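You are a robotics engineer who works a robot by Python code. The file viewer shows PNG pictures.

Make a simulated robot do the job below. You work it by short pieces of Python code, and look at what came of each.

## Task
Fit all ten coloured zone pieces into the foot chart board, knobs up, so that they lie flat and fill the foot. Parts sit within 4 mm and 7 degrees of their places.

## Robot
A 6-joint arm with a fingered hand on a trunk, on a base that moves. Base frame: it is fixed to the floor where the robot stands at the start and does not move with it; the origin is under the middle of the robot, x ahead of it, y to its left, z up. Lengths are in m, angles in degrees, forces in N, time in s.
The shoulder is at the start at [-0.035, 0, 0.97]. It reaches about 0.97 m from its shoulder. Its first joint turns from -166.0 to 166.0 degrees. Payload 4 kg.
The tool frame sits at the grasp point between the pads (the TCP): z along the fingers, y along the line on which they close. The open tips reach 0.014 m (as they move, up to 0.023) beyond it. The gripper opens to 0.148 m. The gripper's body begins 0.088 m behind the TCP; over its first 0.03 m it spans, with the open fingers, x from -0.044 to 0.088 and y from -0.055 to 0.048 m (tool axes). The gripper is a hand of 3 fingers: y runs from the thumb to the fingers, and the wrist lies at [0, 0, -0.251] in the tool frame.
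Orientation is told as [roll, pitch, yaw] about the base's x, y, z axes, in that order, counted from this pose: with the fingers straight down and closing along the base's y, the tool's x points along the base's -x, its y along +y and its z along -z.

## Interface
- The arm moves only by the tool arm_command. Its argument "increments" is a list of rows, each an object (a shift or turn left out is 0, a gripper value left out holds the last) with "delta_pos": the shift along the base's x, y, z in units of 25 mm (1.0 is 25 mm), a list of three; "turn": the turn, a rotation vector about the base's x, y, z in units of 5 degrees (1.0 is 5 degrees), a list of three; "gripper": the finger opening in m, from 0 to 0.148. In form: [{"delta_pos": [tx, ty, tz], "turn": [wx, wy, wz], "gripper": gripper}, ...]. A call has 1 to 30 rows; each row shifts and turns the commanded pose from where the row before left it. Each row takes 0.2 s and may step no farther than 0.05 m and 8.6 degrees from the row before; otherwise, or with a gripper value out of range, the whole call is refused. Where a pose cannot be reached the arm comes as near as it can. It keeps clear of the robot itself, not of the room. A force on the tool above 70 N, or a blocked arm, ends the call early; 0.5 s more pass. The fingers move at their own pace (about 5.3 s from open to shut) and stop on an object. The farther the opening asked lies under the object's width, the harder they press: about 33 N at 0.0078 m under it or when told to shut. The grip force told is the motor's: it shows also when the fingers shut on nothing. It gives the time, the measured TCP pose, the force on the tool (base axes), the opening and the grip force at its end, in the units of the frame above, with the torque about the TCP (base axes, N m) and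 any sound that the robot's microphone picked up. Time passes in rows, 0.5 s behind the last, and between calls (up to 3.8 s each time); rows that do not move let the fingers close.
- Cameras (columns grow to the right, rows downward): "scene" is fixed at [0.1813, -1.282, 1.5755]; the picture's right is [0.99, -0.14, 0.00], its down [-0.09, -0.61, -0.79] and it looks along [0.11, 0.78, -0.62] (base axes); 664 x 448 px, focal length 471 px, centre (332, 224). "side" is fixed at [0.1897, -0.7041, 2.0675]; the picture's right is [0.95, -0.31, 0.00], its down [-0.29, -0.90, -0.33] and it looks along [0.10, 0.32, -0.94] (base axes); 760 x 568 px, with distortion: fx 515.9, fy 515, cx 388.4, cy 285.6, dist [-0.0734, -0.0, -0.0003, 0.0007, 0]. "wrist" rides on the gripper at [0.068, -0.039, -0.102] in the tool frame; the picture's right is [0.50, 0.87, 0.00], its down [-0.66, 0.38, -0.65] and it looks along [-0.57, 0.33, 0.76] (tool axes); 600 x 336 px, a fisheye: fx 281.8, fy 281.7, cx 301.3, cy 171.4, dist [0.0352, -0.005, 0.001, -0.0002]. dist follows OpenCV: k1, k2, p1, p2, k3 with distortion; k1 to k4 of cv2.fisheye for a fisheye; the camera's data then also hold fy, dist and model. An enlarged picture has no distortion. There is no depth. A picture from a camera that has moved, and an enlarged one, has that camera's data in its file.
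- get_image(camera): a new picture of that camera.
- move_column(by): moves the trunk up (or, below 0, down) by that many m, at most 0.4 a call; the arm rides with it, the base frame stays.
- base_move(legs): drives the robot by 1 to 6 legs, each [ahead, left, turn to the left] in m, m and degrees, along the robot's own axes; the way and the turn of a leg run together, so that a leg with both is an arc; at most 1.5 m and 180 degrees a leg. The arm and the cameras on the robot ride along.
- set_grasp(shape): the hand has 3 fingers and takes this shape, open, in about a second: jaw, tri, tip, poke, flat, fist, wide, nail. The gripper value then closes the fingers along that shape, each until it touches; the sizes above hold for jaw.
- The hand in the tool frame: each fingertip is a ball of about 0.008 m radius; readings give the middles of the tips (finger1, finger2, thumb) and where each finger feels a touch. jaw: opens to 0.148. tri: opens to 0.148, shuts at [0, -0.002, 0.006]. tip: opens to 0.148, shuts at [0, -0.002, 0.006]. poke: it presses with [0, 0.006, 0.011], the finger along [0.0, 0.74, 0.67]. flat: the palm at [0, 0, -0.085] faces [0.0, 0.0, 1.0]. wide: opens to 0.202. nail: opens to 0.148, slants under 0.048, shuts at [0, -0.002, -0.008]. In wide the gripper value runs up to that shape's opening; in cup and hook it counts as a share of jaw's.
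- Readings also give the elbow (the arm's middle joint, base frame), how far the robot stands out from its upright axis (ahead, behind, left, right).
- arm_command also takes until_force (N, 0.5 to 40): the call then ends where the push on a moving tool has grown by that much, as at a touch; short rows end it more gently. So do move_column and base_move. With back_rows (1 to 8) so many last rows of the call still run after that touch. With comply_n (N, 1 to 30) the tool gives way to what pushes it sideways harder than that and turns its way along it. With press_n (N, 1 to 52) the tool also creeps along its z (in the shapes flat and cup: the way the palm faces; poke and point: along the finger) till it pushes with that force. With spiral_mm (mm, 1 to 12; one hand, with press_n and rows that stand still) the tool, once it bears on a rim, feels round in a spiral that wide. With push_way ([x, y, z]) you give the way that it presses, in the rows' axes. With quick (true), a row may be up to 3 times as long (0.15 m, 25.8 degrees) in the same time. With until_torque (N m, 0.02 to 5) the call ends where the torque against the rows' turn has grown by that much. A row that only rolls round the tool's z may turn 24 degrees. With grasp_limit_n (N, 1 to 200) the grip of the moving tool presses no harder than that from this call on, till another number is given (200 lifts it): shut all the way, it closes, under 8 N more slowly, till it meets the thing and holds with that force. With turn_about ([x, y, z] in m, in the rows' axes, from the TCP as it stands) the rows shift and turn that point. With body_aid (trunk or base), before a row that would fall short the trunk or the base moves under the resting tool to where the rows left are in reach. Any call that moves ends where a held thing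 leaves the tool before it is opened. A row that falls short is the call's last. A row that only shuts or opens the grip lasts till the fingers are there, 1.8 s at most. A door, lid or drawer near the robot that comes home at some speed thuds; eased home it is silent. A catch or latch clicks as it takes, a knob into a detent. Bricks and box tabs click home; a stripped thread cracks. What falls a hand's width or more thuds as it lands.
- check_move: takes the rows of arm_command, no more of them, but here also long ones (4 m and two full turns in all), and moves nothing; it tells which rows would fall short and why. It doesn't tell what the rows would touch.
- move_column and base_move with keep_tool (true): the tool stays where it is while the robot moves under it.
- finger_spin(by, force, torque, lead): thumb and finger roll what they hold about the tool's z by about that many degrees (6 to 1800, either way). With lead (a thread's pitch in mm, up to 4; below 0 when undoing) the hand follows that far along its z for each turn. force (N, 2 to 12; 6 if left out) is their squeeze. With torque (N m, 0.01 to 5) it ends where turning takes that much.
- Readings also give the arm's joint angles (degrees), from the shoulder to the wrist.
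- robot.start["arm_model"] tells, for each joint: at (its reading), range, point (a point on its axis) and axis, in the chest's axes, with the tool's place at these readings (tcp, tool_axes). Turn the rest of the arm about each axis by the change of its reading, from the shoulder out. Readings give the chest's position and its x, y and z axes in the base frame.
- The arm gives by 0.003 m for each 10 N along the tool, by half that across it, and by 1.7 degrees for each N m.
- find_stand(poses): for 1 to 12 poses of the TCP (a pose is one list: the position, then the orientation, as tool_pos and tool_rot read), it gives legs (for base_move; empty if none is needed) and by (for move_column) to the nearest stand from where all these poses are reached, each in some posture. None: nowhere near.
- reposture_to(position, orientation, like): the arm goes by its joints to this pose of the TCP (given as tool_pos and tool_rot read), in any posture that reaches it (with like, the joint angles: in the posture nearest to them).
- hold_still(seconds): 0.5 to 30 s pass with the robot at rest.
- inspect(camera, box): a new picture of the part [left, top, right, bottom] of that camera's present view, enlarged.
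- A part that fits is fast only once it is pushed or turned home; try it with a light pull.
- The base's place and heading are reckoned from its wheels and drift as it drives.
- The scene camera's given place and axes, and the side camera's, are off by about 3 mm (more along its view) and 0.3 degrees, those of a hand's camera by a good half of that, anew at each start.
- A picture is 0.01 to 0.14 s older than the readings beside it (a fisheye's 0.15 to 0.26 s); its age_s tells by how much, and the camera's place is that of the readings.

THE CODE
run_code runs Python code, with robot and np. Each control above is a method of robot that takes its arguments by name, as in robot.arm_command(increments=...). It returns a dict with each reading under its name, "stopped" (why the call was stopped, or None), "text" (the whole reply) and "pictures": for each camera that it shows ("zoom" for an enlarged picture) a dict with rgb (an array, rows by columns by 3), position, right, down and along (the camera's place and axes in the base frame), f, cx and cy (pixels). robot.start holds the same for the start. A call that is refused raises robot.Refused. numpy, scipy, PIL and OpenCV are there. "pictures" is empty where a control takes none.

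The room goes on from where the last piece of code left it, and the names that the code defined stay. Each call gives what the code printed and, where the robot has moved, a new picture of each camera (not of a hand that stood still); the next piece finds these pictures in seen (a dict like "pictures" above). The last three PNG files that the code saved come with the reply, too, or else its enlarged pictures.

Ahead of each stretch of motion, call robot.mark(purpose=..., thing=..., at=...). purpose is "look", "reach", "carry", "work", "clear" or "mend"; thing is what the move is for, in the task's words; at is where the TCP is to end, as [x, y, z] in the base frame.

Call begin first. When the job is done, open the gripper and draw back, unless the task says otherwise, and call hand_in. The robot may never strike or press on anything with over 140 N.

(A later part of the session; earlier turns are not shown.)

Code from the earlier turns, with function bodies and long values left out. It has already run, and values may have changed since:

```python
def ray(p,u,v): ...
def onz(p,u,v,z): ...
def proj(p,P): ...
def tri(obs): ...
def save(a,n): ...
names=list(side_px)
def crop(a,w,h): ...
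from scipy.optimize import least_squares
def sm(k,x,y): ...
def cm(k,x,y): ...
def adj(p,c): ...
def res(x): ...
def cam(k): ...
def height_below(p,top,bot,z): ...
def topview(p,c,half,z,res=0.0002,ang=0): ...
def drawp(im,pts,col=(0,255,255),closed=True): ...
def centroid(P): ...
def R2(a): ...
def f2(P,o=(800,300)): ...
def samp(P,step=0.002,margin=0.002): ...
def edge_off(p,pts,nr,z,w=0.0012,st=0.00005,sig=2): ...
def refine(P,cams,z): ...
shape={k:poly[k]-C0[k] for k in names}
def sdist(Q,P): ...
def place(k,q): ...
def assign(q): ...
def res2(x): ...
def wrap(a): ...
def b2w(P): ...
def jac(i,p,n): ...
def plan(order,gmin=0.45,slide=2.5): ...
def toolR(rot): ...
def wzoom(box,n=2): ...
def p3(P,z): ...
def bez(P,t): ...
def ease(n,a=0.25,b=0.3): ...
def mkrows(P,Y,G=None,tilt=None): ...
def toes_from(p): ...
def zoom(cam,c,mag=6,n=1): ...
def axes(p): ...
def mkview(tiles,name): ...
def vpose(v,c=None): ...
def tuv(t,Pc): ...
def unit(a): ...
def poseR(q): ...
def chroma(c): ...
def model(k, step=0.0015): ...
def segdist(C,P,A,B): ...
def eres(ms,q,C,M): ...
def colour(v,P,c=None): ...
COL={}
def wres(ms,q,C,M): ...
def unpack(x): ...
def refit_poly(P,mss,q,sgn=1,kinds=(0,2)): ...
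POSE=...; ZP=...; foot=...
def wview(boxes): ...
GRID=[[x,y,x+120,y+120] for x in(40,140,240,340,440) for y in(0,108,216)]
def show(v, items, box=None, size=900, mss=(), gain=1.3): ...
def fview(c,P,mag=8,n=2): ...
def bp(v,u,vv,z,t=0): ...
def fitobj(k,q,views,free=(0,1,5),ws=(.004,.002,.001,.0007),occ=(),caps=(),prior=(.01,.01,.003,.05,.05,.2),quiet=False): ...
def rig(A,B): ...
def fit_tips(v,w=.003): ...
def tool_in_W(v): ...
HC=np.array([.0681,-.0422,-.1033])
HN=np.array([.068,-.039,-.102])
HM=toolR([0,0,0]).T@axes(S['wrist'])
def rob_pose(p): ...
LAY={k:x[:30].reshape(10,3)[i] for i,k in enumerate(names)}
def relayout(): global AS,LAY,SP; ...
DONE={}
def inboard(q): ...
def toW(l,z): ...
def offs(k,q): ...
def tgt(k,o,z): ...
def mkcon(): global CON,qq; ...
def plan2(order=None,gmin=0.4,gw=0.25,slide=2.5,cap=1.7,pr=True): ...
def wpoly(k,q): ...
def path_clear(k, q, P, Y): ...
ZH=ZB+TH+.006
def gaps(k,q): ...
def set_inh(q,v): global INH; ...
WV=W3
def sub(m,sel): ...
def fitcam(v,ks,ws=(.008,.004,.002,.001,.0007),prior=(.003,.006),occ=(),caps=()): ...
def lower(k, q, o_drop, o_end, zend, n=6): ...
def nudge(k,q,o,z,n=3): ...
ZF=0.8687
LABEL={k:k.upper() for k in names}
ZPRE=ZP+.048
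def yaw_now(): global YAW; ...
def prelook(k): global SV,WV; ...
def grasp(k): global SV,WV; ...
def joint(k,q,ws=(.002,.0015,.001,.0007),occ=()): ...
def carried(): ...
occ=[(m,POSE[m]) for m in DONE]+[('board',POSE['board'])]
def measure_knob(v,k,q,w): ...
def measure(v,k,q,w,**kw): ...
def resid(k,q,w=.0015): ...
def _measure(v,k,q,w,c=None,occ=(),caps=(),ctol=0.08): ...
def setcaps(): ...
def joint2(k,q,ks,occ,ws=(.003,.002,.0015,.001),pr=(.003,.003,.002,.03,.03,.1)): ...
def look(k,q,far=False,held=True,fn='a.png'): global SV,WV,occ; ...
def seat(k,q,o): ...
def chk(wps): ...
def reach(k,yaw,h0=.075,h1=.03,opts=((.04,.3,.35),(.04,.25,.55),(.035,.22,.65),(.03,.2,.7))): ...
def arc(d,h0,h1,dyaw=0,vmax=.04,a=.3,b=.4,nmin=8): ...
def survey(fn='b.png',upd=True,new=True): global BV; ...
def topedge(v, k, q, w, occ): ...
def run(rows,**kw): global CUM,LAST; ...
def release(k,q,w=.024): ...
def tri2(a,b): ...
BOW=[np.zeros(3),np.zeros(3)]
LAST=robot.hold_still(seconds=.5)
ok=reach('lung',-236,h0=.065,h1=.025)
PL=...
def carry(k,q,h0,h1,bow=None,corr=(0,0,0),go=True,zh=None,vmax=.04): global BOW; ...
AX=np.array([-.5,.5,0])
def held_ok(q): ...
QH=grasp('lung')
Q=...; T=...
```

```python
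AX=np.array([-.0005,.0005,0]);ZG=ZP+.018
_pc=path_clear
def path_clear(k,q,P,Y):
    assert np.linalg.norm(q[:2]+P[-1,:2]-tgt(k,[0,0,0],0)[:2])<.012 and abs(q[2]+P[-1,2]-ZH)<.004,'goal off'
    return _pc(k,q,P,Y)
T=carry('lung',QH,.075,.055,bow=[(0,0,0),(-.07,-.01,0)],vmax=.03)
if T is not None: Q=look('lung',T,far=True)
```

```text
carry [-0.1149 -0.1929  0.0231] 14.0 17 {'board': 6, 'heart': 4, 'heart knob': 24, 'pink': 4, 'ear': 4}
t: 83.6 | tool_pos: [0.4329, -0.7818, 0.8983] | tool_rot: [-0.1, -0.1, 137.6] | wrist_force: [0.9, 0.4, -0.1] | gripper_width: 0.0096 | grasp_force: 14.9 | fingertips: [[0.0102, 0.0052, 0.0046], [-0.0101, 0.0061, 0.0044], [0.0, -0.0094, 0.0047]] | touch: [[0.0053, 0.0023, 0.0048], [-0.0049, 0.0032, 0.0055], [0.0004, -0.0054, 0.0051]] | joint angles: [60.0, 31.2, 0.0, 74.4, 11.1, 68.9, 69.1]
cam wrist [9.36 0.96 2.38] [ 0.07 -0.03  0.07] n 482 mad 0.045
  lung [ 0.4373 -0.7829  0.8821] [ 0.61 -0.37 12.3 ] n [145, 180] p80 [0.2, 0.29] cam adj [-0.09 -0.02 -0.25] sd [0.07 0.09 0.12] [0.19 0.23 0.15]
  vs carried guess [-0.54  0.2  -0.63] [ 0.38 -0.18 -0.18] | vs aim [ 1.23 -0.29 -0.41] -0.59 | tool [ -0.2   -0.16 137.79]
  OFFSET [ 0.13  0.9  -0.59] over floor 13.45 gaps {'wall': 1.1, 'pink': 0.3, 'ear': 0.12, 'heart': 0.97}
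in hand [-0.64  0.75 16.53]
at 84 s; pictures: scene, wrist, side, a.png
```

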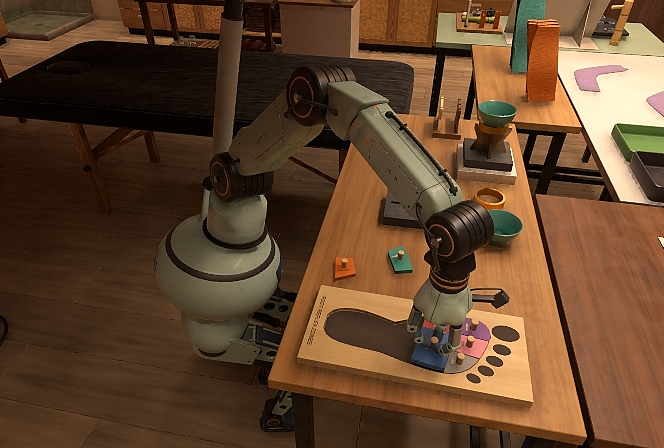

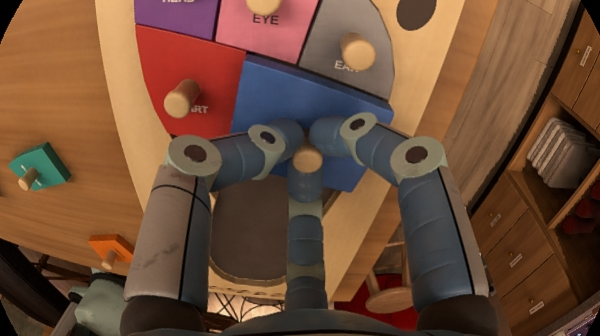

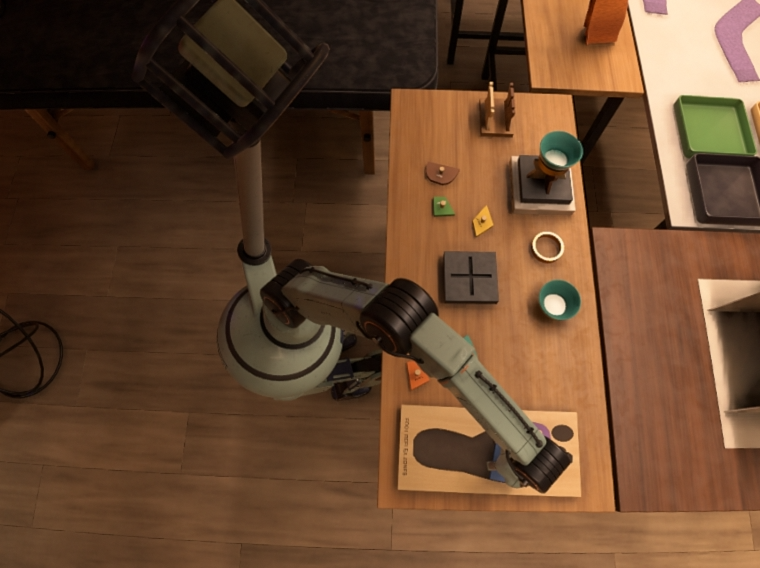

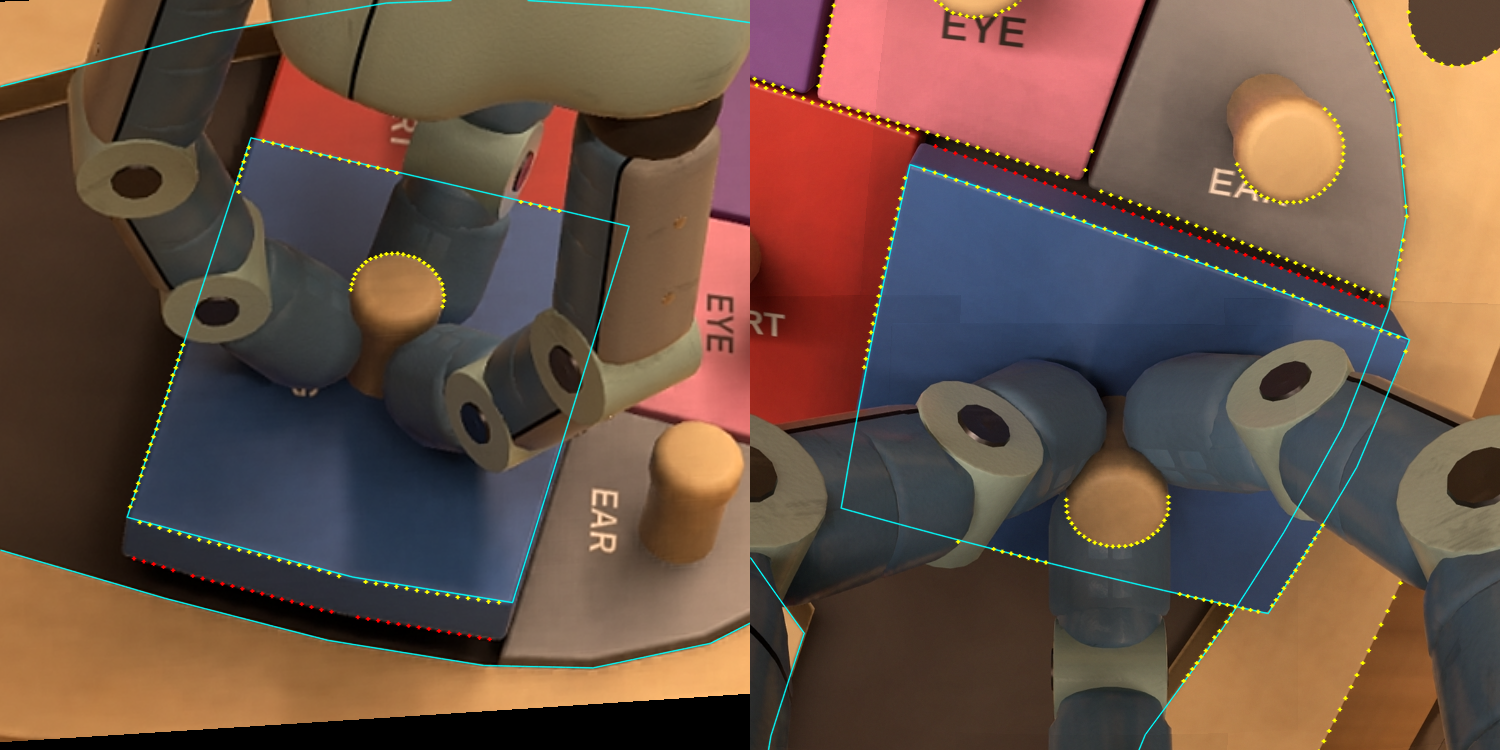

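```python
from scipy.optimize import minimize
def gapsf(k,o):
    l=LAY[k]+np.r_[np.asarray(o[:2])/1000,np.radians(o[2])];Pk=place(k,l);W=samp(Pk,.002,0.0008)[0];g=[(-sdist(W,foot)).min(),sdist(foot,Pk).min()]
    for m in DONE:
        if m!=k: Pm=place(m,inboard(POSE[m]));g.append(min(sdist(W,Pm).min(),sdist(samp(Pm,.02,.0008)[0],Pk).min()))
    return np.array(g)*1000
def bestdrop(k,o0):
    so=minimize(lambda o:np.log(np.exp(-gapsf(k,o)*6).sum())/6+.004*((o-o0)**2).sum(),o0,method='Nelder-Mead',options=dict(xatol=.02,fatol=.002,initial_simplex=np.vstack([o0,o0+np.eye(3)*.5])))
    print('best drop',so.x.round(2),gaps(k,tgt(k,so.x,ZF)));return so.x
od=bestdrop('lung',np.array([-1.3,.8,-.3]))
rows,T=lower('lung',Q,od+[-.2,0,0],[.3,.8,-.3],ZF+.002,n=8)
run(rows,until_force=6);Q=look('lung',T)
```

```text
best drop [-2.46  1.09 -0.85] {'wall': 1.35, 'pink': 2.7, 'ear': 2.63, 'heart': 1.29}
t: 85.4 | tool_pos: [0.432, -0.7808, 0.8873] | tool_rot: [-0.1, -0.3, 138.1] | wrist_force: [0.6, 0.1, 0.3] | gripper_width: 0.0096 | grasp_force: 15.0 | fingertips: [[0.0102, 0.0052, 0.0046], [-0.0101, 0.0061, 0.0044], [0.0, -0.0094, 0.0047]] | touch: [[0.0054, 0.0028, 0.0051], [-0.006, 0.0025, 0.0045], [-0.0001, -0.0051, 0.0051]] | joint angles: [59.9, 31.7, 0.0, 75.5, 11.3, 67.3, 68.4]
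cam wrist [ 8.72 -0.34  0.92] [ 0.11 -0.01  0.05] n 483 mad 0.049
  lung [ 0.4361 -0.783   0.8707] [ 0.54 -0.14 12.98] n [110, 134] p80 [0.32, 0.4] cam adj [ 0.01 -0.09 -0.23] sd [0.1  0.1  0.15] [0.24 0.32 0.21]
  vs carried guess [ 0.47 -0.19  0.12] [-0.03  0.21  0.2 ] | vs aim [-1.38  0.11 -0.02] 0.39 | tool [ -0.19  -0.19 138.31]
  OFFSET [-1.03  0.42  0.09] over floor 1.98 gaps {'wall': 0.57, 'pink': 1.81, 'ear': 0.93, 'heart': 1.24}
in hand [-0.18  0.55 16.2 ]
at 85 s; pictures: scene, wrist, side, a.png
```

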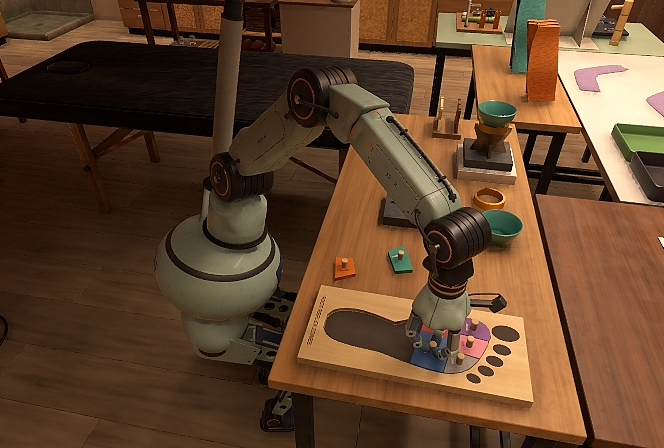

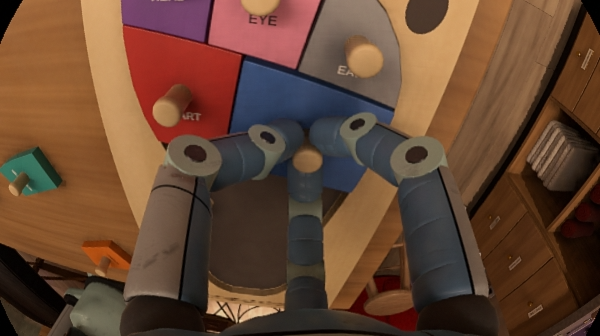

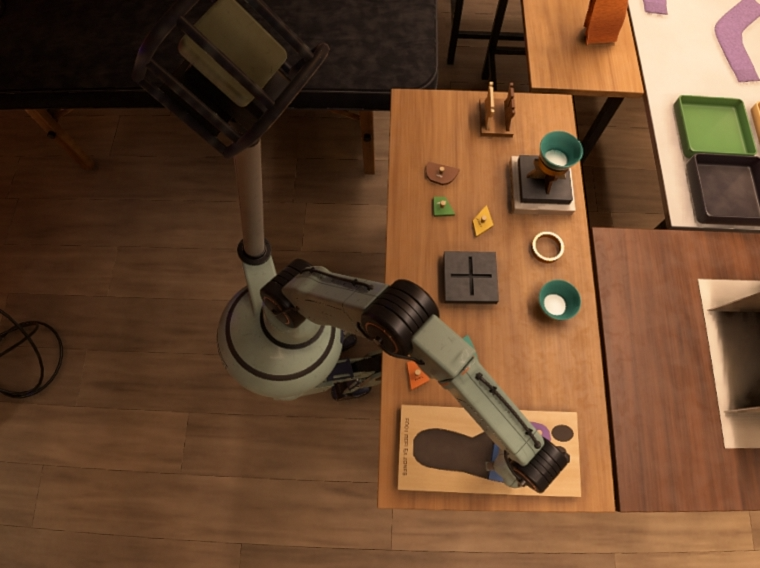

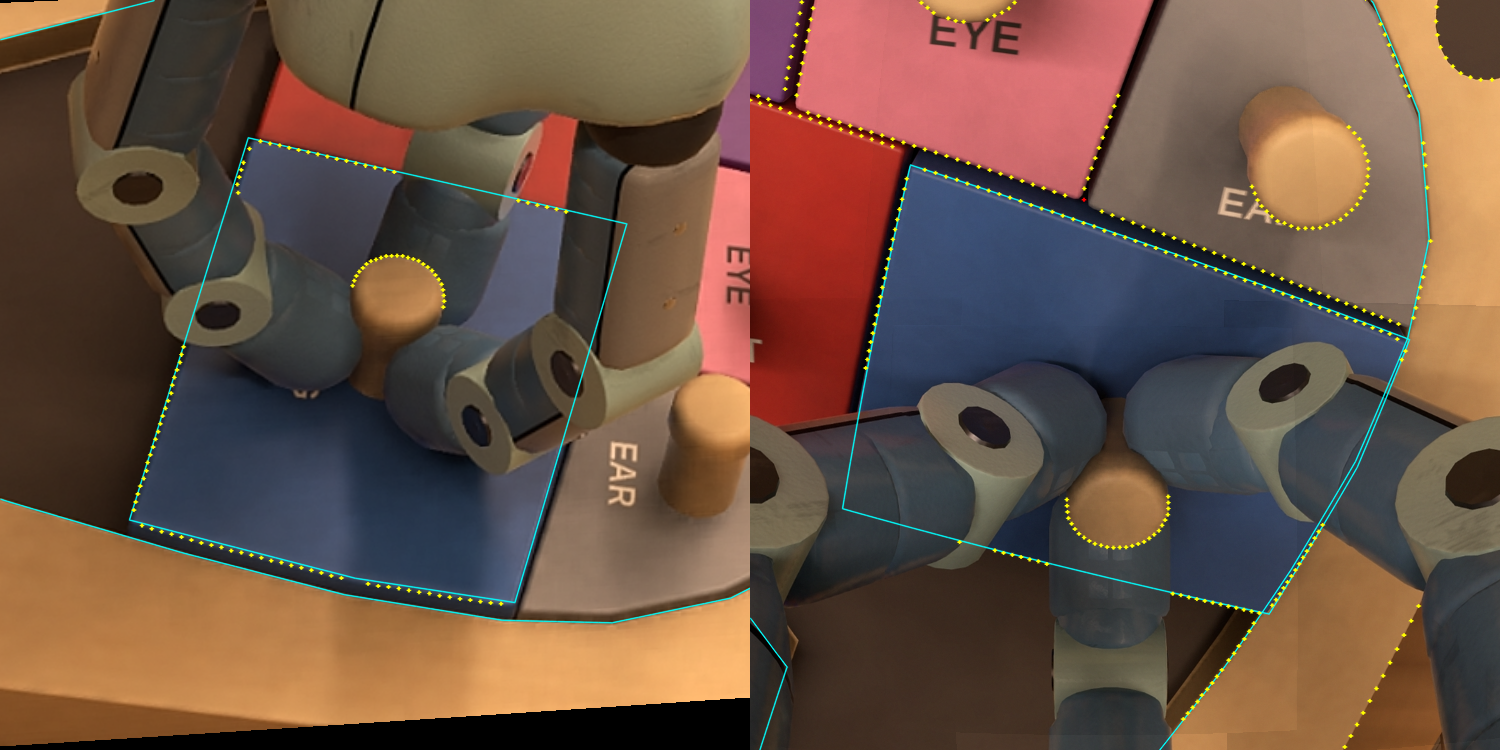

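```python
def arc(d,h0,h1,dyaw=0,vmax=.04,a=.3,b=.4,nmin=10,nmax=30):
    d=np.asarray(d,float);u=np.array([0,0,1.]);t=np.linspace(0,1,400)
    cp=[0*d,u*h0*.6,u*h0,u*h0+d*[.25,.25,0]+BOW[0],d+u*h1-d*[.25,.25,0]+BOW[1],d+u*h1,d+u*h1*.6,d]
    B=np.array([bez(cp,x) for x in t]);hp=np.r_[0,np.cumsum(np.linalg.norm(np.diff(B[:,:2],axis=0),axis=1))];hp/=hp[-1]
    dl=np.hypot(np.linalg.norm(np.diff(B,axis=0)*[1,1,1.5],axis=1)/vmax,np.diff(hp)*abs(dyaw)/10.5);L=np.r_[0,np.cumsum(dl)]
    while True:
        for n in range(min(nmax,max(nmin,int(L[-1]/(1-a/2-b/2)))),nmax+1):
            s=np.r_[0,ease(n,a,b)]*L[-1];P=np.array([np.interp(s,L,B[:,i]) for i in range(3)]).T;Y=np.interp(s,L,hp)*dyaw
            if np.abs(np.diff(Y)).max()<8.5 and np.linalg.norm(np.diff(P,axis=0),axis=1).max()<.049: return P,Y
        a*=.9;b*=.9;assert a>.02
REL=[dict(delta_pos=[0,0,z/25],gripper=.027) for z in(.5,1.,1.8)]
def next_piece(k,q,k2,yaw,h0=.075,h1=.025,bow=None,corr=(0,0,0)):
    global BOW
    q2,_=fitobj(k2,POSE[k2],[fview('scene',POSE[k2][:3],n=1),fview('side',POSE[k2][:3],n=1)],ws=(.002,.001));print('  shift since start',((q2-POSE[k2])[:2]*1000).round(2))
    tp,y=yaw_now();d=np.r_[POSE[k2][:2],ZPRE]-tp-[0,0,.0033]+corr
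    BOW=[np.zeros(3),np.zeros(3)] if bow is None else [np.array(b,float) for b in bow]
    P,Y=arc(d,h0,h1,yaw-y,a=.3,b=.35,nmax=27);BOW=[np.zeros(3),np.zeros(3)]
    rows=REL+mkrows(P,Y);ck=robot.check_move(increments=rows)['text']
    print('reach',d,round(yaw-y,1),len(P)-1,'first rows',(P[1:6]*1000).round(0).tolist())
    if not ck.startswith('every'): print('NOT RUN',ck);return False
    robot.mark(purpose='reach',thing=LABEL[k2]+' zone piece',at=[float(a) for a in LAST['tool_pos']+d-[0,0,.027]])
    DONE[k]=1;POSE[k]=q.copy();POSE[k][2:5]=ZF,0,0
    r=run(rows);return r['stopped'] is None
rows,T=nudge('lung',Q,[1.1,.7,0],ZF+.0002,n=3);r=run(rows);Q=look('lung',T,fn='c.png')
if Q[2]-ZF<.0013 and np.linalg.norm(r['wrist_force'])<6 and offs('lung',Q)[0]>.2:
    if next_piece('lung',Q,'heel',-140,corr=(0,-.002,0)): prelook('heel');survey();PL=plan2()
```

```text
t: 86.1 | tool_pos: [0.4323, -0.7818, 0.8862] | tool_rot: [0.0, -0.2, 138.1] | wrist_force: [-1.2, -0.1, 0.3] | gripper_width: 0.0099 | grasp_force: 15.1 | fingertips: [[0.0102, 0.0052, 0.0046], [-0.0101, 0.0061, 0.0044], [0.0, -0.0094, 0.0047]] | touch: [[0.0049, 0.0031, 0.0056], [-0.0064, 0.003, 0.0057], [0.0003, -0.0056, 0.0045]] | joint angles: [59.7, 31.9, 0.0, 75.3, 11.2, 67.2, 68.7]
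cam wrist [ 8.29 -1.   -0.55] [ 0.05 -0.05  0.04] n 478 mad 0.049
  lung [ 0.4379 -0.7829  0.8692] [-0.17  0.14 12.8 ] n [109, 109] p80 [0.25, 0.55] cam adj [-0.12  0.17 -0.15] sd [0.08 0.1  0.13] [0.2  0.24 0.21]
  vs carried guess [-0.13  0.21  0.29] [-0.63  0.26 -0.1 ] | vs aim [-0.27  0.56  0.31] -0.09 | tool [ -0.1   -0.15 138.25]
  OFFSET [ 0.65  1.13 -0.09] over floor 0.51 gaps {'wall': 1.42, 'pink': 0.18, 'ear': -0.46, 'heart': 0.39}
in hand [-0.22  0.45 15.79]
heel [ 0.5568 -0.0348  0.857 ] [ 0.    0.   -0.03] n [3, 55] mad [0.3, 0.06] sd [0.17 0.13 0.  ] [0.   0.   0.29]
  shift since start [-0.07  0.15]
reach [0.1185 0.7458 0.0167] 81.8 27 first rows [[0.0, 0.0, 2.0], [0.0, 0.0, 8.0], [0.0, 1.0, 18.0], [1.0, 8.0, 31.0], [4.0, 26.0, 42.0]]
t: 93.0 | tool_pos: [0.5506, -0.0344, 0.9065] | tool_rot: [0.2, 0.3, -140.2] | wrist_force: [0.5, 0.8, 0.4] | gripper_width: 0.0264 | grasp_force: 0.0 | fingertips: [[0.0186, 0.0111, 0.0064], [-0.0189, 0.0107, 0.0055], [0.0, -0.0204, 0.0064]] | joint angles: [-32.1, 15.4, 0.0, 93.2, -7.3, 61.2, 85.5]
heel [ 0.5568 -0.0351  0.857 ] [ 0.    0.   -0.08] n [91] mad [0.08] sd [0.17 0.17 0.  ] [0.   0.   0.36]
  shift [-0.12 -0.14]
cam wrist [10.91  6.75  3.71] [-0.01  1.58 -0.41] n 207 mad 0.063
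  tool-knob [ 4.4   5.05 52.61] -140.47
board shift [0.01 0.04] -0.009 [657, 691]
  head offset [ 0.15  0.51 -0.36] was [ 0.14  0.53 -0.34] n [83, 101] res 0.05 0.2 z -0.04 tilt [ 0.2 -0.1]
  pink offset [0.04 0.16 0.08] was [-0.42 -0.02  0.07] n [92, 93] res -0.0 0.09 z 0.02 tilt [0.  0.1]
  ear offset [0.35 0.42 0.28] was [-1.08 -0.54 -0.67] n [86, 84] res 0.0 0.1 z 0.09 tilt [0.7 0.2]
  heart offset [ 0.41  0.82 -0.42] was [ 0.3   0.8  -0.72] n [126, 131] res -0.11 0.21 z 0.07 tilt [-0.2  0.3]
  lung offset [0.96 1.13 0.27] was [ 0.65  1.13 -0.09] n [164, 164] res -0.04 0.15 z 0.26 tilt [0.3 0.5]
heel final [ 0.87 -0.45 -0.  ] drop [ 3.37 -0.03 -0.  ] clear 1.0
bowel final [ 0.09 -0.33 -0.  ] drop [ 1.22  1.06 -0.  ] clear 1.7
bladder final [ 0.09 -0.33 -0.  ] drop [ 0.73 -0.64 -0.  ] clear 1.0
kidney final [ 0.64 -0.49 -0.  ] drop [ 0.6  0.7 -0. ] clear 1.39
stomach final [-0.01 -0.64 -0.  ] drop [-0.01 -0.64 -0.  ] clear 1.14
at 93 s; pictures: scene, wrist, side, c.png, a.png, b.png
```

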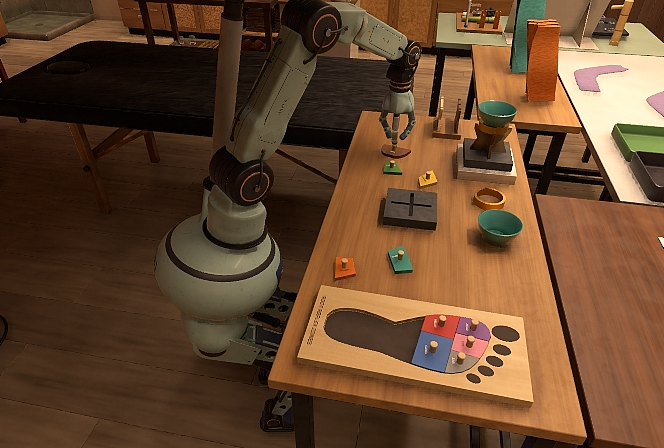

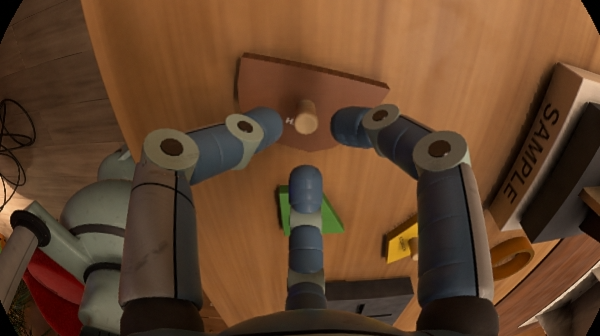

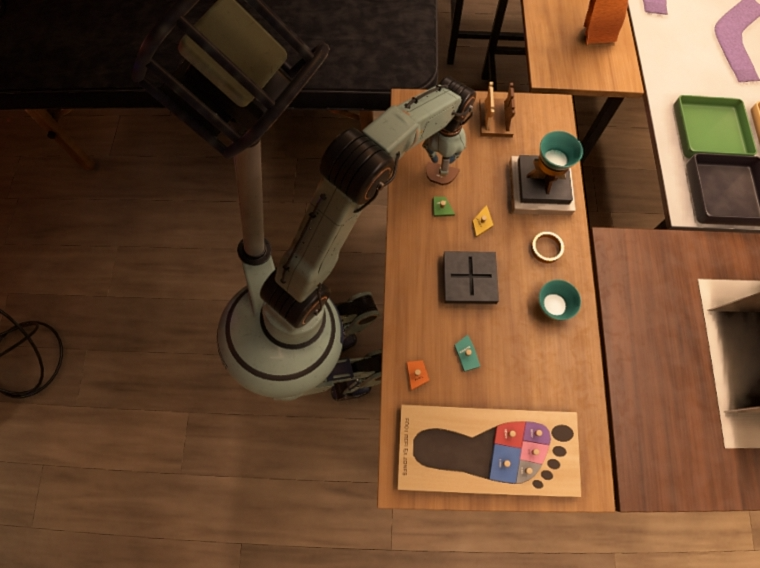

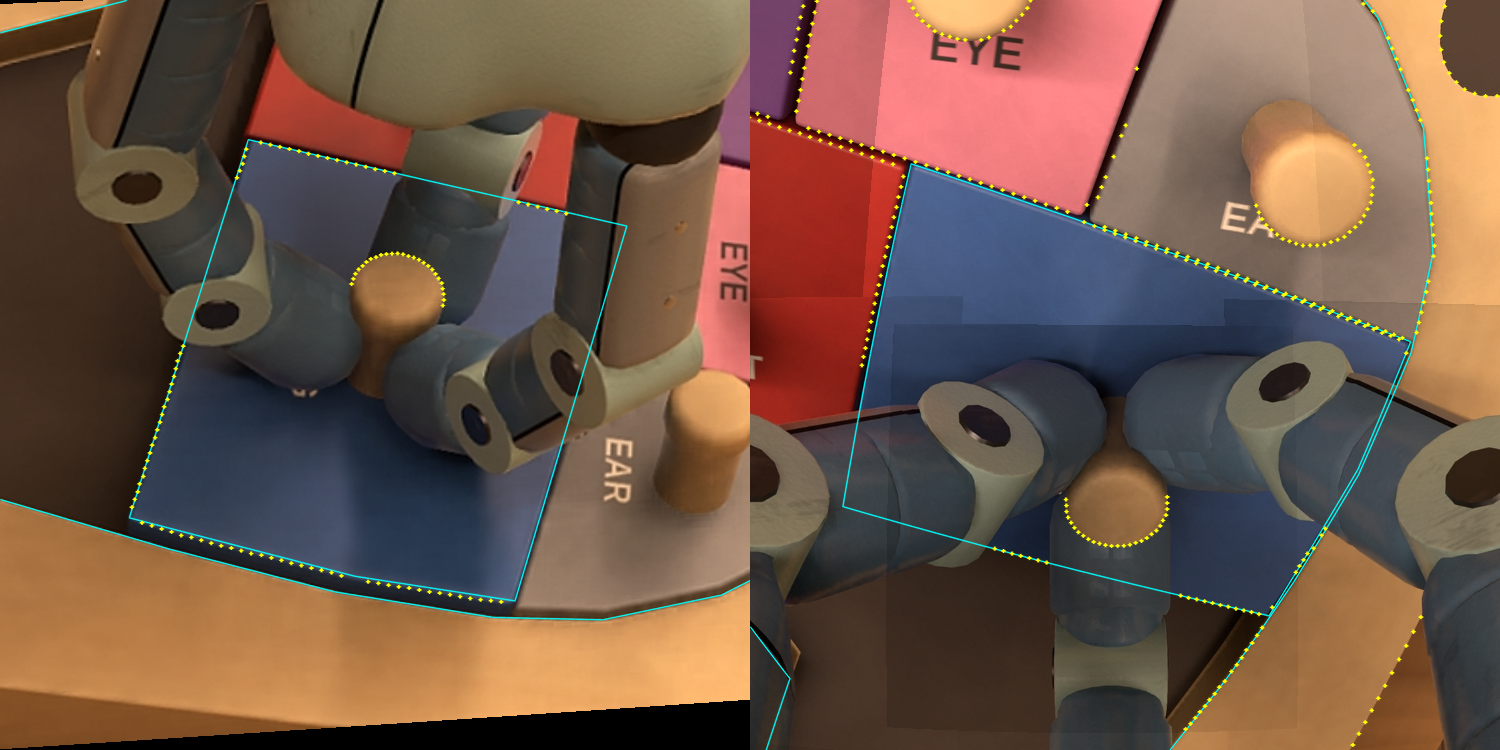

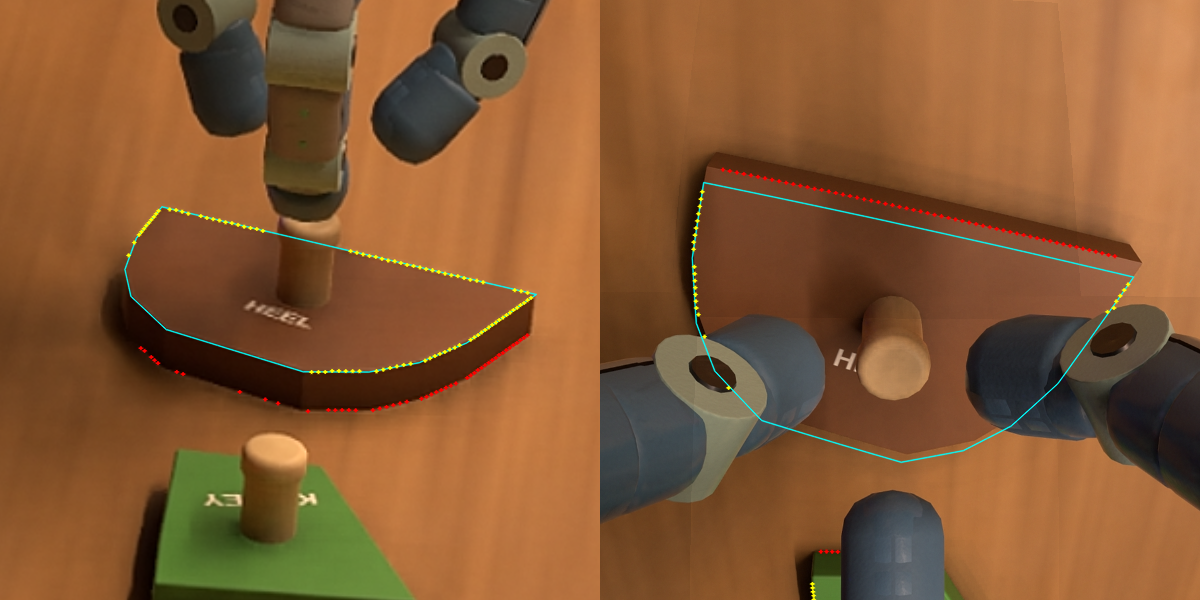

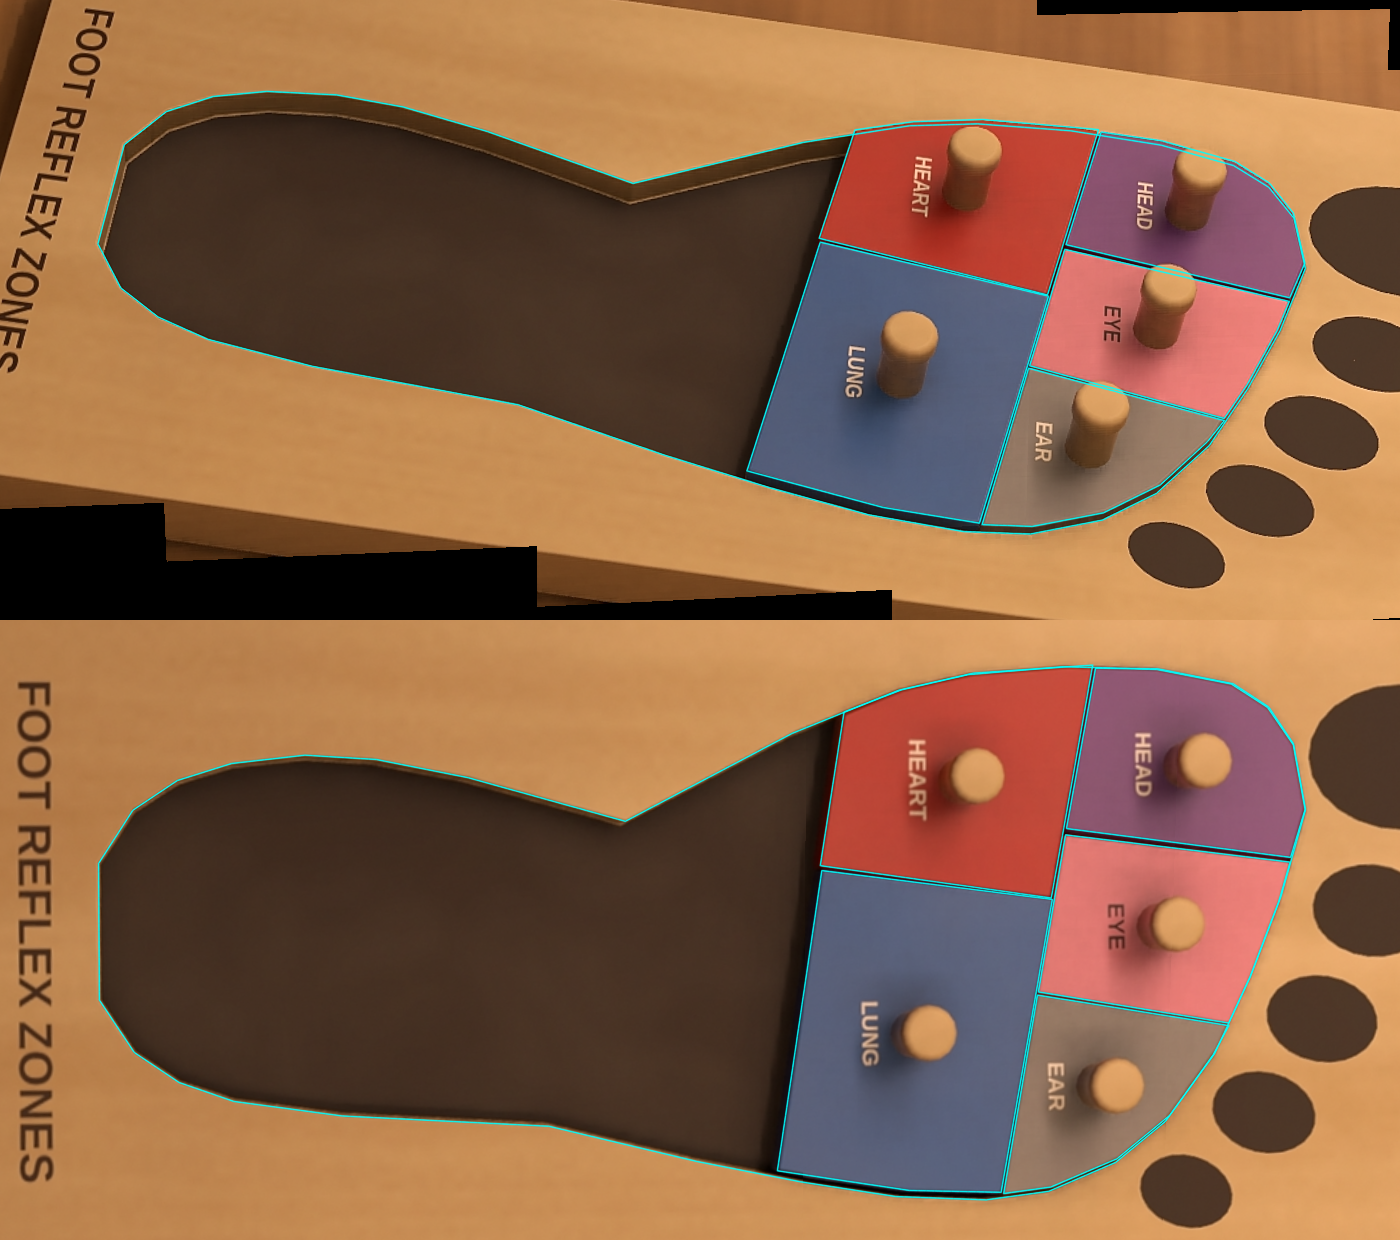

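```python
def fitcam(v,ks,ws=(.008,.004,.002,.001,.0007),prior=(.003,.006),occ=(),caps=()):
    c0=v['c'].copy()
    for w in ws:
        mss=[]
        for k in ks:
            m=measure(v,k,POSE[k],w,occ=occ,caps=caps)
            if k=='board': m=sub(m,(m['K']!=3)|(m['face']<-.02)|((w<.0015)&(m['face']>.35)))
            elif w>.0025: m=sub(m,(m['K']==0)|(m['K']==6)|((m['K']==1)&(k!='heel')))
            if len(m['K']): mss.append(m)
        def f(c):
            C,M=vpose(v,c);return np.r_[np.concatenate([wres(m,POSE[m['k']],C,M) for m in mss]),(c-c0)[:3]/prior[0]*3,np.tile((c-c0)[3:]/prior[1]*.5,36)]
        so=least_squares(f,v['c'],x_scale=1e-3,loss='soft_l1',f_scale=1)
        so=least_squares(f,so.x,x_scale=1e-3,loss='cauchy',f_scale=max(1,w*700));v['c']=so.x
    print('cam',v['name'],(v['c'][:3]*1000).round(2),np.degrees(v['c'][3:]).round(2),'n',len(so.fun)-111,'mad',round(np.median(np.abs(so.fun[:-111]))*.15,3))
    return mss
def prelook(k,new=True):
    global WV,SV
    if new: SV=fview('scene',POSE[k][:3],mag=7);WV=wview(GRID)
    q,m2=fitobj(k,POSE[k],[SV],ws=(.002,.001));print('  shift',((q-POSE[k])[:2]*1000).round(2))
    WV['c']=np.r_[np.array([.006,.0005,.0005])+WV['M0']@HM.T@(HC-HN),0,0,0]
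    ks=[m for m in names if m not in DONE and np.linalg.norm(POSE[m][:2]-POSE[k][:2])<.3]+(['board'] if POSE[k][1]<-.3 else [])
    m1=fitcam(WV,ks,ws=(.004,.003,.002,.001,.0007),prior=(.004,.002));tp,y=yaw_now();print('  tool-knob',((tp-POSE[k][:3])*1000).round(2),round(y,2))
    bx=POSE[k][:3]+np.array([[1,0,0],[-1,0,0],[0,1,0],[0,-1,0]])*.06
    save(np.hstack([show(v,[(k,POSE[k])],box=bx,mss=m1+m2,size=600) for v in(SV,WV)]),'a.png')
print(COL['wrist']['heel'],chroma(colour(WV,p3(POSE['heel'][:2]+samp(shape['heel'])[0][:20]*.7,ZP))))
prelook('heel',new=False)
```

```text
[0.5202 0.304  0.1758] [0.5129 0.3    0.1871]
heel [ 0.5568 -0.0351  0.857 ] [ 0.    0.   -0.08] n [91] mad [0.08] sd [0.17 0.17 0.  ] [0.   0.   0.36]
  shift [-0.12 -0.14]
cam wrist [3.69 3.46 2.21] [0.01 0.09 0.02] n 302 mad 0.099
  tool-knob [ 0.45  1.59 50.39] -140.04
at 93 s; pictures: a.png
```

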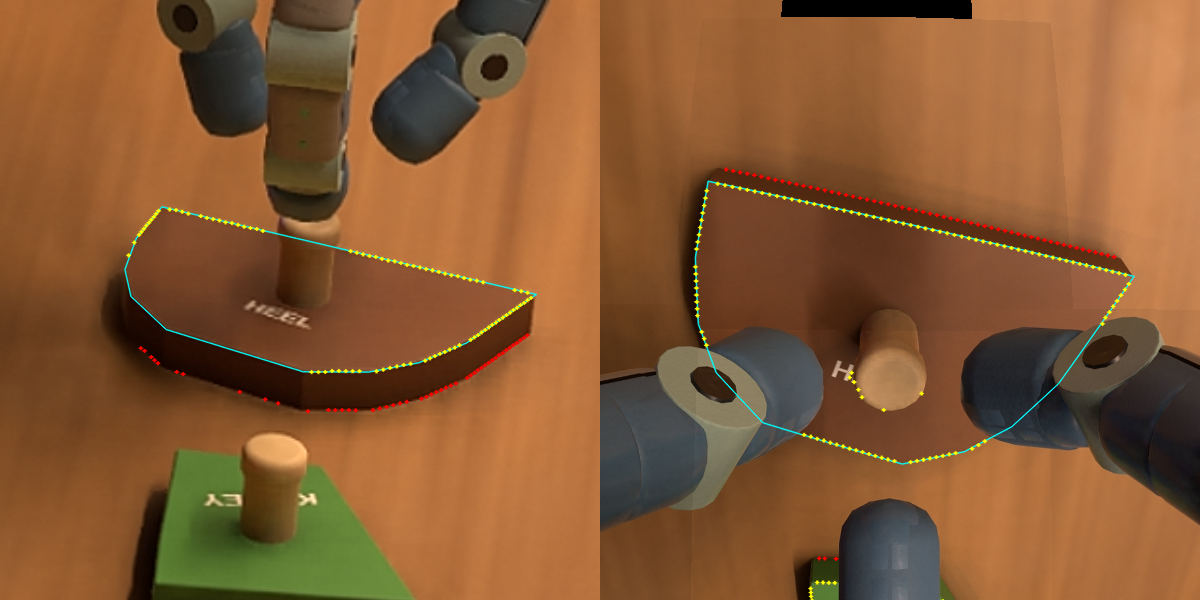

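```python
PL['heel']['drop']=bestdrop('heel',np.array([3.5,0,0]))
QH=grasp('heel')
if held_ok(QH):
    T=carry('heel',QH,.085,.04,bow=[(.02,0,0),(.10,-.01,0)],corr=(0,.003,0))
    if T is not None: Q=look('heel',T,far=True)
```

```text
best drop [ 3.52 -0.26  0.29] {'wall': 0.58}
t: 95.6 | tool_pos: [0.5503, -0.0373, 0.8734] | tool_rot: [0.2, 0.3, -140.2] | wrist_force: [-0.7, 0.6, 1.1] | gripper_width: 0.0113 | grasp_force: 15.4 | fingertips: [[0.0101, 0.0055, 0.005], [-0.0098, 0.0052, 0.0049], [0.0004, -0.0094, 0.0035]] | touch: [[0.006, 0.0042, 0.0061], [-0.0052, 0.0026, 0.0046], [0.0001, -0.0062, 0.0048]] | joint angles: [-31.5, 17.1, 0.0, 96.2, -7.5, 56.3, 85.6]
  joint n [143, 182] mad 0.059 cam adj [-0.26 -0.14 -1.87]
  grasp moved it [-0.4  -0.33  0.03] [ 0.06 -0.04  0.02]
in hand [-0.28  0.56 16.1 ]
carry [-0.2697 -0.6608  0.0255] -70.5 30 {'kidney': 42, 'kidney knob': 29, 'block': 32, 'bladder': 56, 'bladder knob': 37, 'bowel': 51, 'board': 6}
t: 101.8 | tool_pos: [0.2822, -0.6956, 0.8997] | tool_rot: [0.0, 0.3, 149.4] | wrist_force: [0.1, 0.2, -0.1] | gripper_width: 0.0113 | grasp_force: 15.2 | fingertips: [[0.0101, 0.0055, 0.005], [-0.0098, 0.0052, 0.0049], [0.0004, -0.0094, 0.0035]] | touch: [[0.0055, 0.004, 0.0047], [-0.0042, 0.0029, 0.005], [-0.0001, -0.0046, 0.0044]] | joint angles: [71.4, 11.6, 0.0, 109.5, 13.9, 55.5, 41.9]
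cam wrist [5.73 0.48 2.47] [ 0.23 -0.15  0.06] n 269 mad 0.059
  heel [ 0.2858 -0.6996  0.8835] [ -0.09   0.57 -70.24] n [133, 176] p80 [0.3, 0.3] cam adj [ 0.73 -1.13 -0.27] sd [0.1  0.13 0.17] [0.27 0.3  0.19]
  vs carried guess [-0.01 -0.87 -0.39] [-0.15  0.72  0.03] | vs aim [-0.97 -0.2   0.98] 0.35 | tool [ -0.24  -0.03 149.65]
  OFFSET [ 2.68 -0.79  0.63] over floor 14.83 gaps {'wall': 0.18}
in hand [-0.46  1.06 16.42]
at 102 s; pictures: scene, wrist, side, b.png, a.png
```

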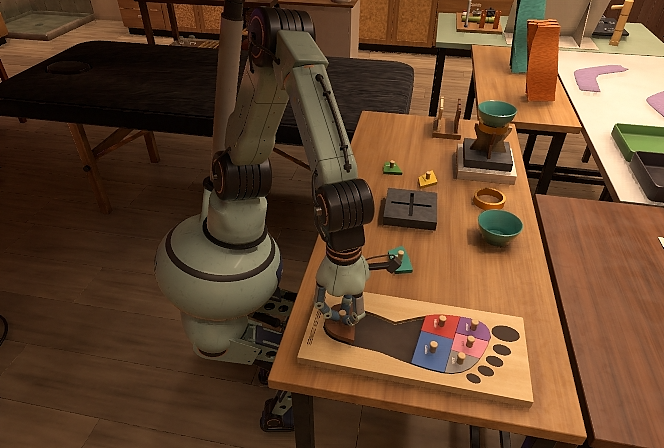

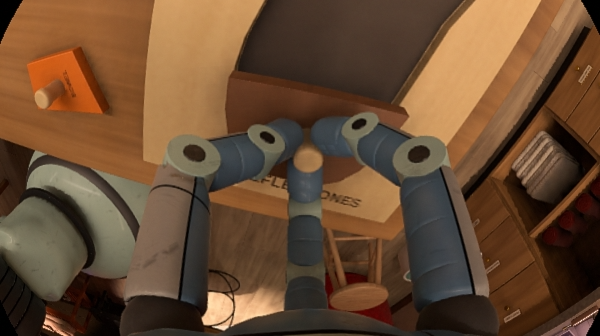

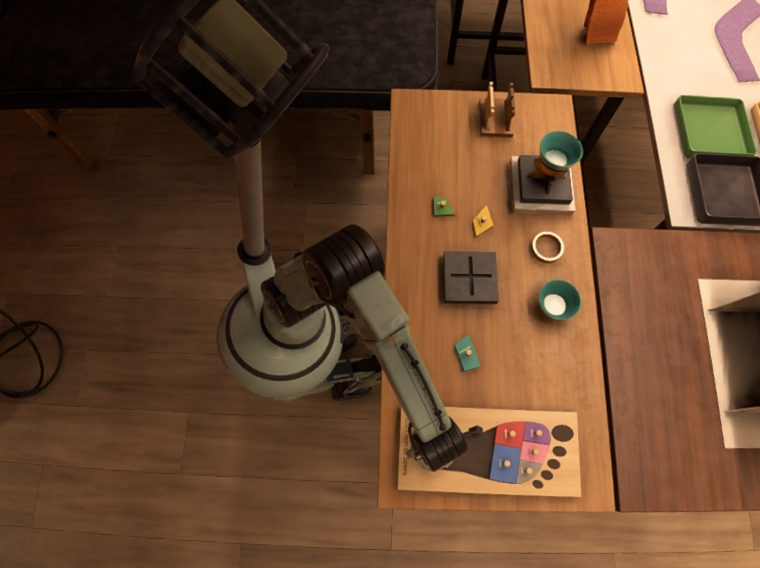

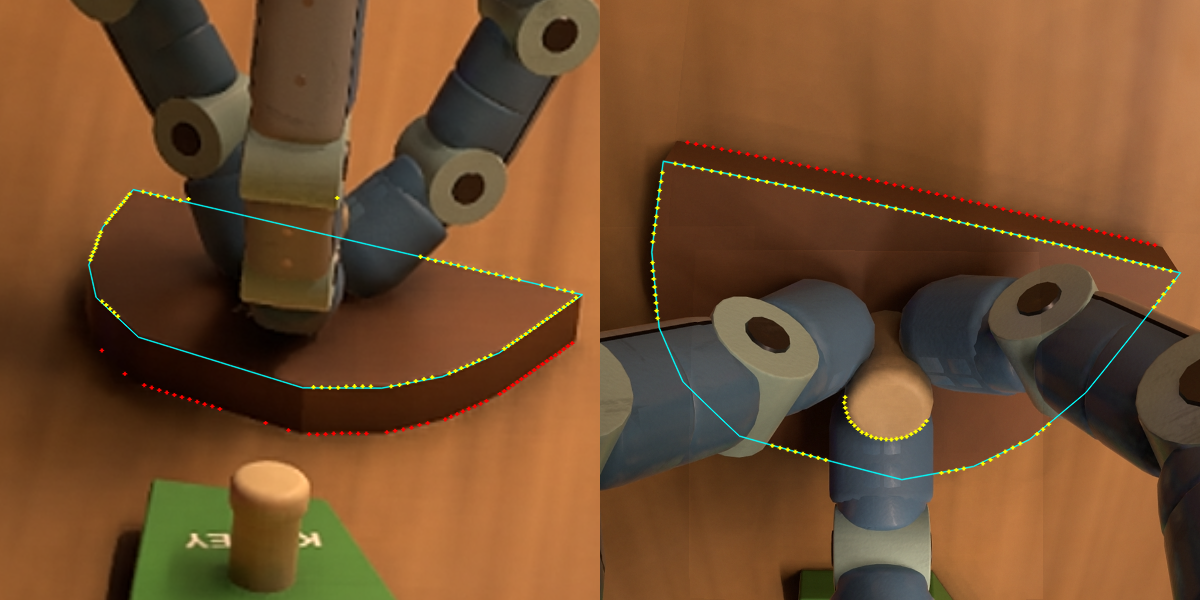

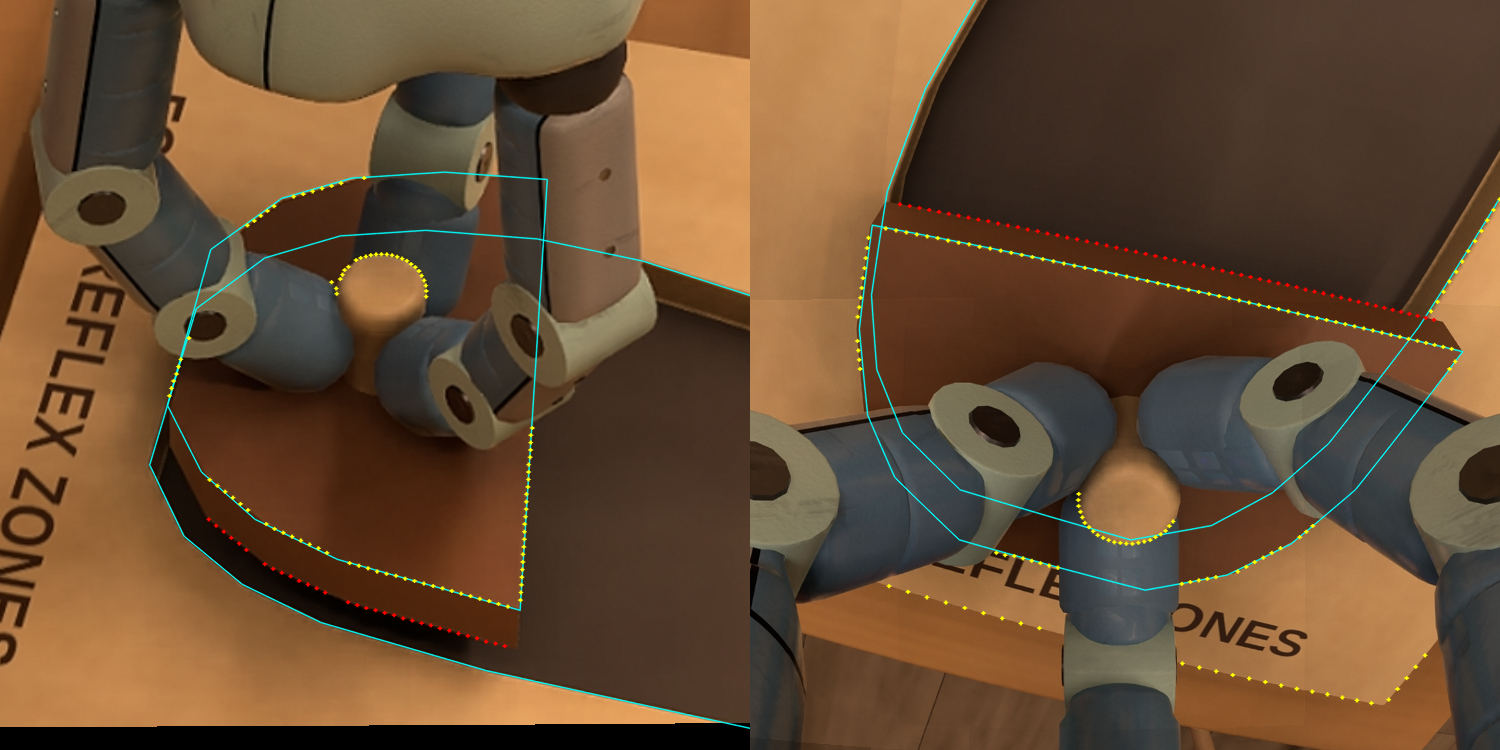

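```python
for th in(-8,-4,0,2,4,6,8,10):
    row=[]
    for u_ in(0,1,2,3,4.5,6):
        vs_=np.arange(-3,3,.1);g=[gapsf('heel',[u_,v_,th])[:2].min() for v_ in vs_];row.append((u_,round(float(vs_[np.argmax(g)]),1),round(float(max(g)),2)))
    print(th,row)
resid('heel',Q)
for v in(SV,WV): print(offs('heel',fitobj('heel',Q,[v],ws=(.001,),occ=occ)[0]))
b,mb=fitobj('board',POSE['board'],[SV],free=(0,1),ws=(.001,.0007),occ=occ+[('heel',Q)]);print(((b-POSE['board'])[:2]*1000))
save(np.zeros((8,8,3)),'a.png')
```

```text
-8 [(0, 2.6, -1.34), (1, 2.7, -1.1), (2, 2.8, -0.87), (3, 2.9, -0.67), (4.5, 2.9, -0.41), (6, 2.9, -0.24)]
-4 [(0, 1.3, -0.49), (1, 1.4, -0.21), (2, 1.5, -0.04), (3, 1.5, 0.07), (4.5, 1.5, 0.21), (6, 1.4, 0.21)]
0 [(0, 0.1, 0.32), (1, 0.0, 0.57), (2, 0.0, 0.64), (3, -0.1, 0.68), (4.5, -0.2, 0.68), (6, -0.3, 0.67)]
2 [(0, -0.1, -0.25), (1, -0.6, 0.33), (2, -0.6, 0.48), (3, -0.6, 0.58), (4.5, -0.7, 0.66), (6, -0.9, 0.75)]
4 [(0, -0.3, -0.82), (1, -1.0, 0.02), (2, -1.1, 0.23), (3, -1.2, 0.38), (4.5, -1.2, 0.57), (6, -1.3, 0.7)]
6 [(0, -0.5, -1.35), (1, -1.4, -0.35), (2, -1.5, -0.06), (3, -1.7, 0.17), (4.5, -1.7, 0.42), (6, -1.8, 0.59)]
8 [(0, -0.6, -1.84), (1, -1.5, -0.84), (2, -2.0, -0.28), (3, -2.1, -0.04), (4.5, -2.2, 0.28), (6, -2.3, 0.48)]
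10 [(0, -0.8, -2.29), (1, -1.6, -1.29), (2, -2.4, -0.47), (3, -2.5, -0.23), (4.5, -2.6, 0.09), (6, -2.8, 0.41)]
  scene [(0, 0, 24, -0.05), (1, 1, 18, 0.2), (1, 2, 18, 0.0), (2, 1, 8, 0.13), (2, 2, 8, -0.12), (3, 1, 6, 0.08), (3, 2, 6, -0.2), (4, 1, 7, -0.2), (5, 0, 7, -0.05), (6, 0, 5, -0.3), (7, 0, 6, -0.3), (8, 0, 1, -0.1)] knob [ 0.32  0.17  0.09  0.01 -0.01 -0.08 -0.08 -0.31  0.05]
  wrist [(0, 1, 58, 0.1), (0, 2, 58, -0.05), (1, 0, 2, 0.0), (2, 0, 3, 0.05), (3, 0, 6, 0.05), (4, 0, 5, 0.0), (5, 0, 8, 0.1), (8, 0, 4, 0.45), (9, 0, 9, 0.35)] knob [ 0.11 -0.01  0.03  0.06  0.05  0.07  0.09  0.08]
heel [ 0.286  -0.6997  0.8835] [ -0.09   0.57 -70.66] n [101] mad [0.09] sd [0.14 0.13 0.  ] [0.   0.   0.32]
[ 2.8719 -0.8619  0.214 ]
heel [ 0.2858 -0.6995  0.8835] [ -0.09   0.57 -70.05] n [118] mad [0.08] sd [0.12 0.18 0.  ] [0.   0.   0.32]
[ 2.6294 -0.7096  0.8228]
board [ 0.416  -0.7458  0.867 ] [  0.     0.   -20.71] n [108] mad [0.03] sd [0.13 0.14 0.  ] [0. 0. 0.]
[-0.0427  0.0131]
at 102 s; pictures: a.png
```

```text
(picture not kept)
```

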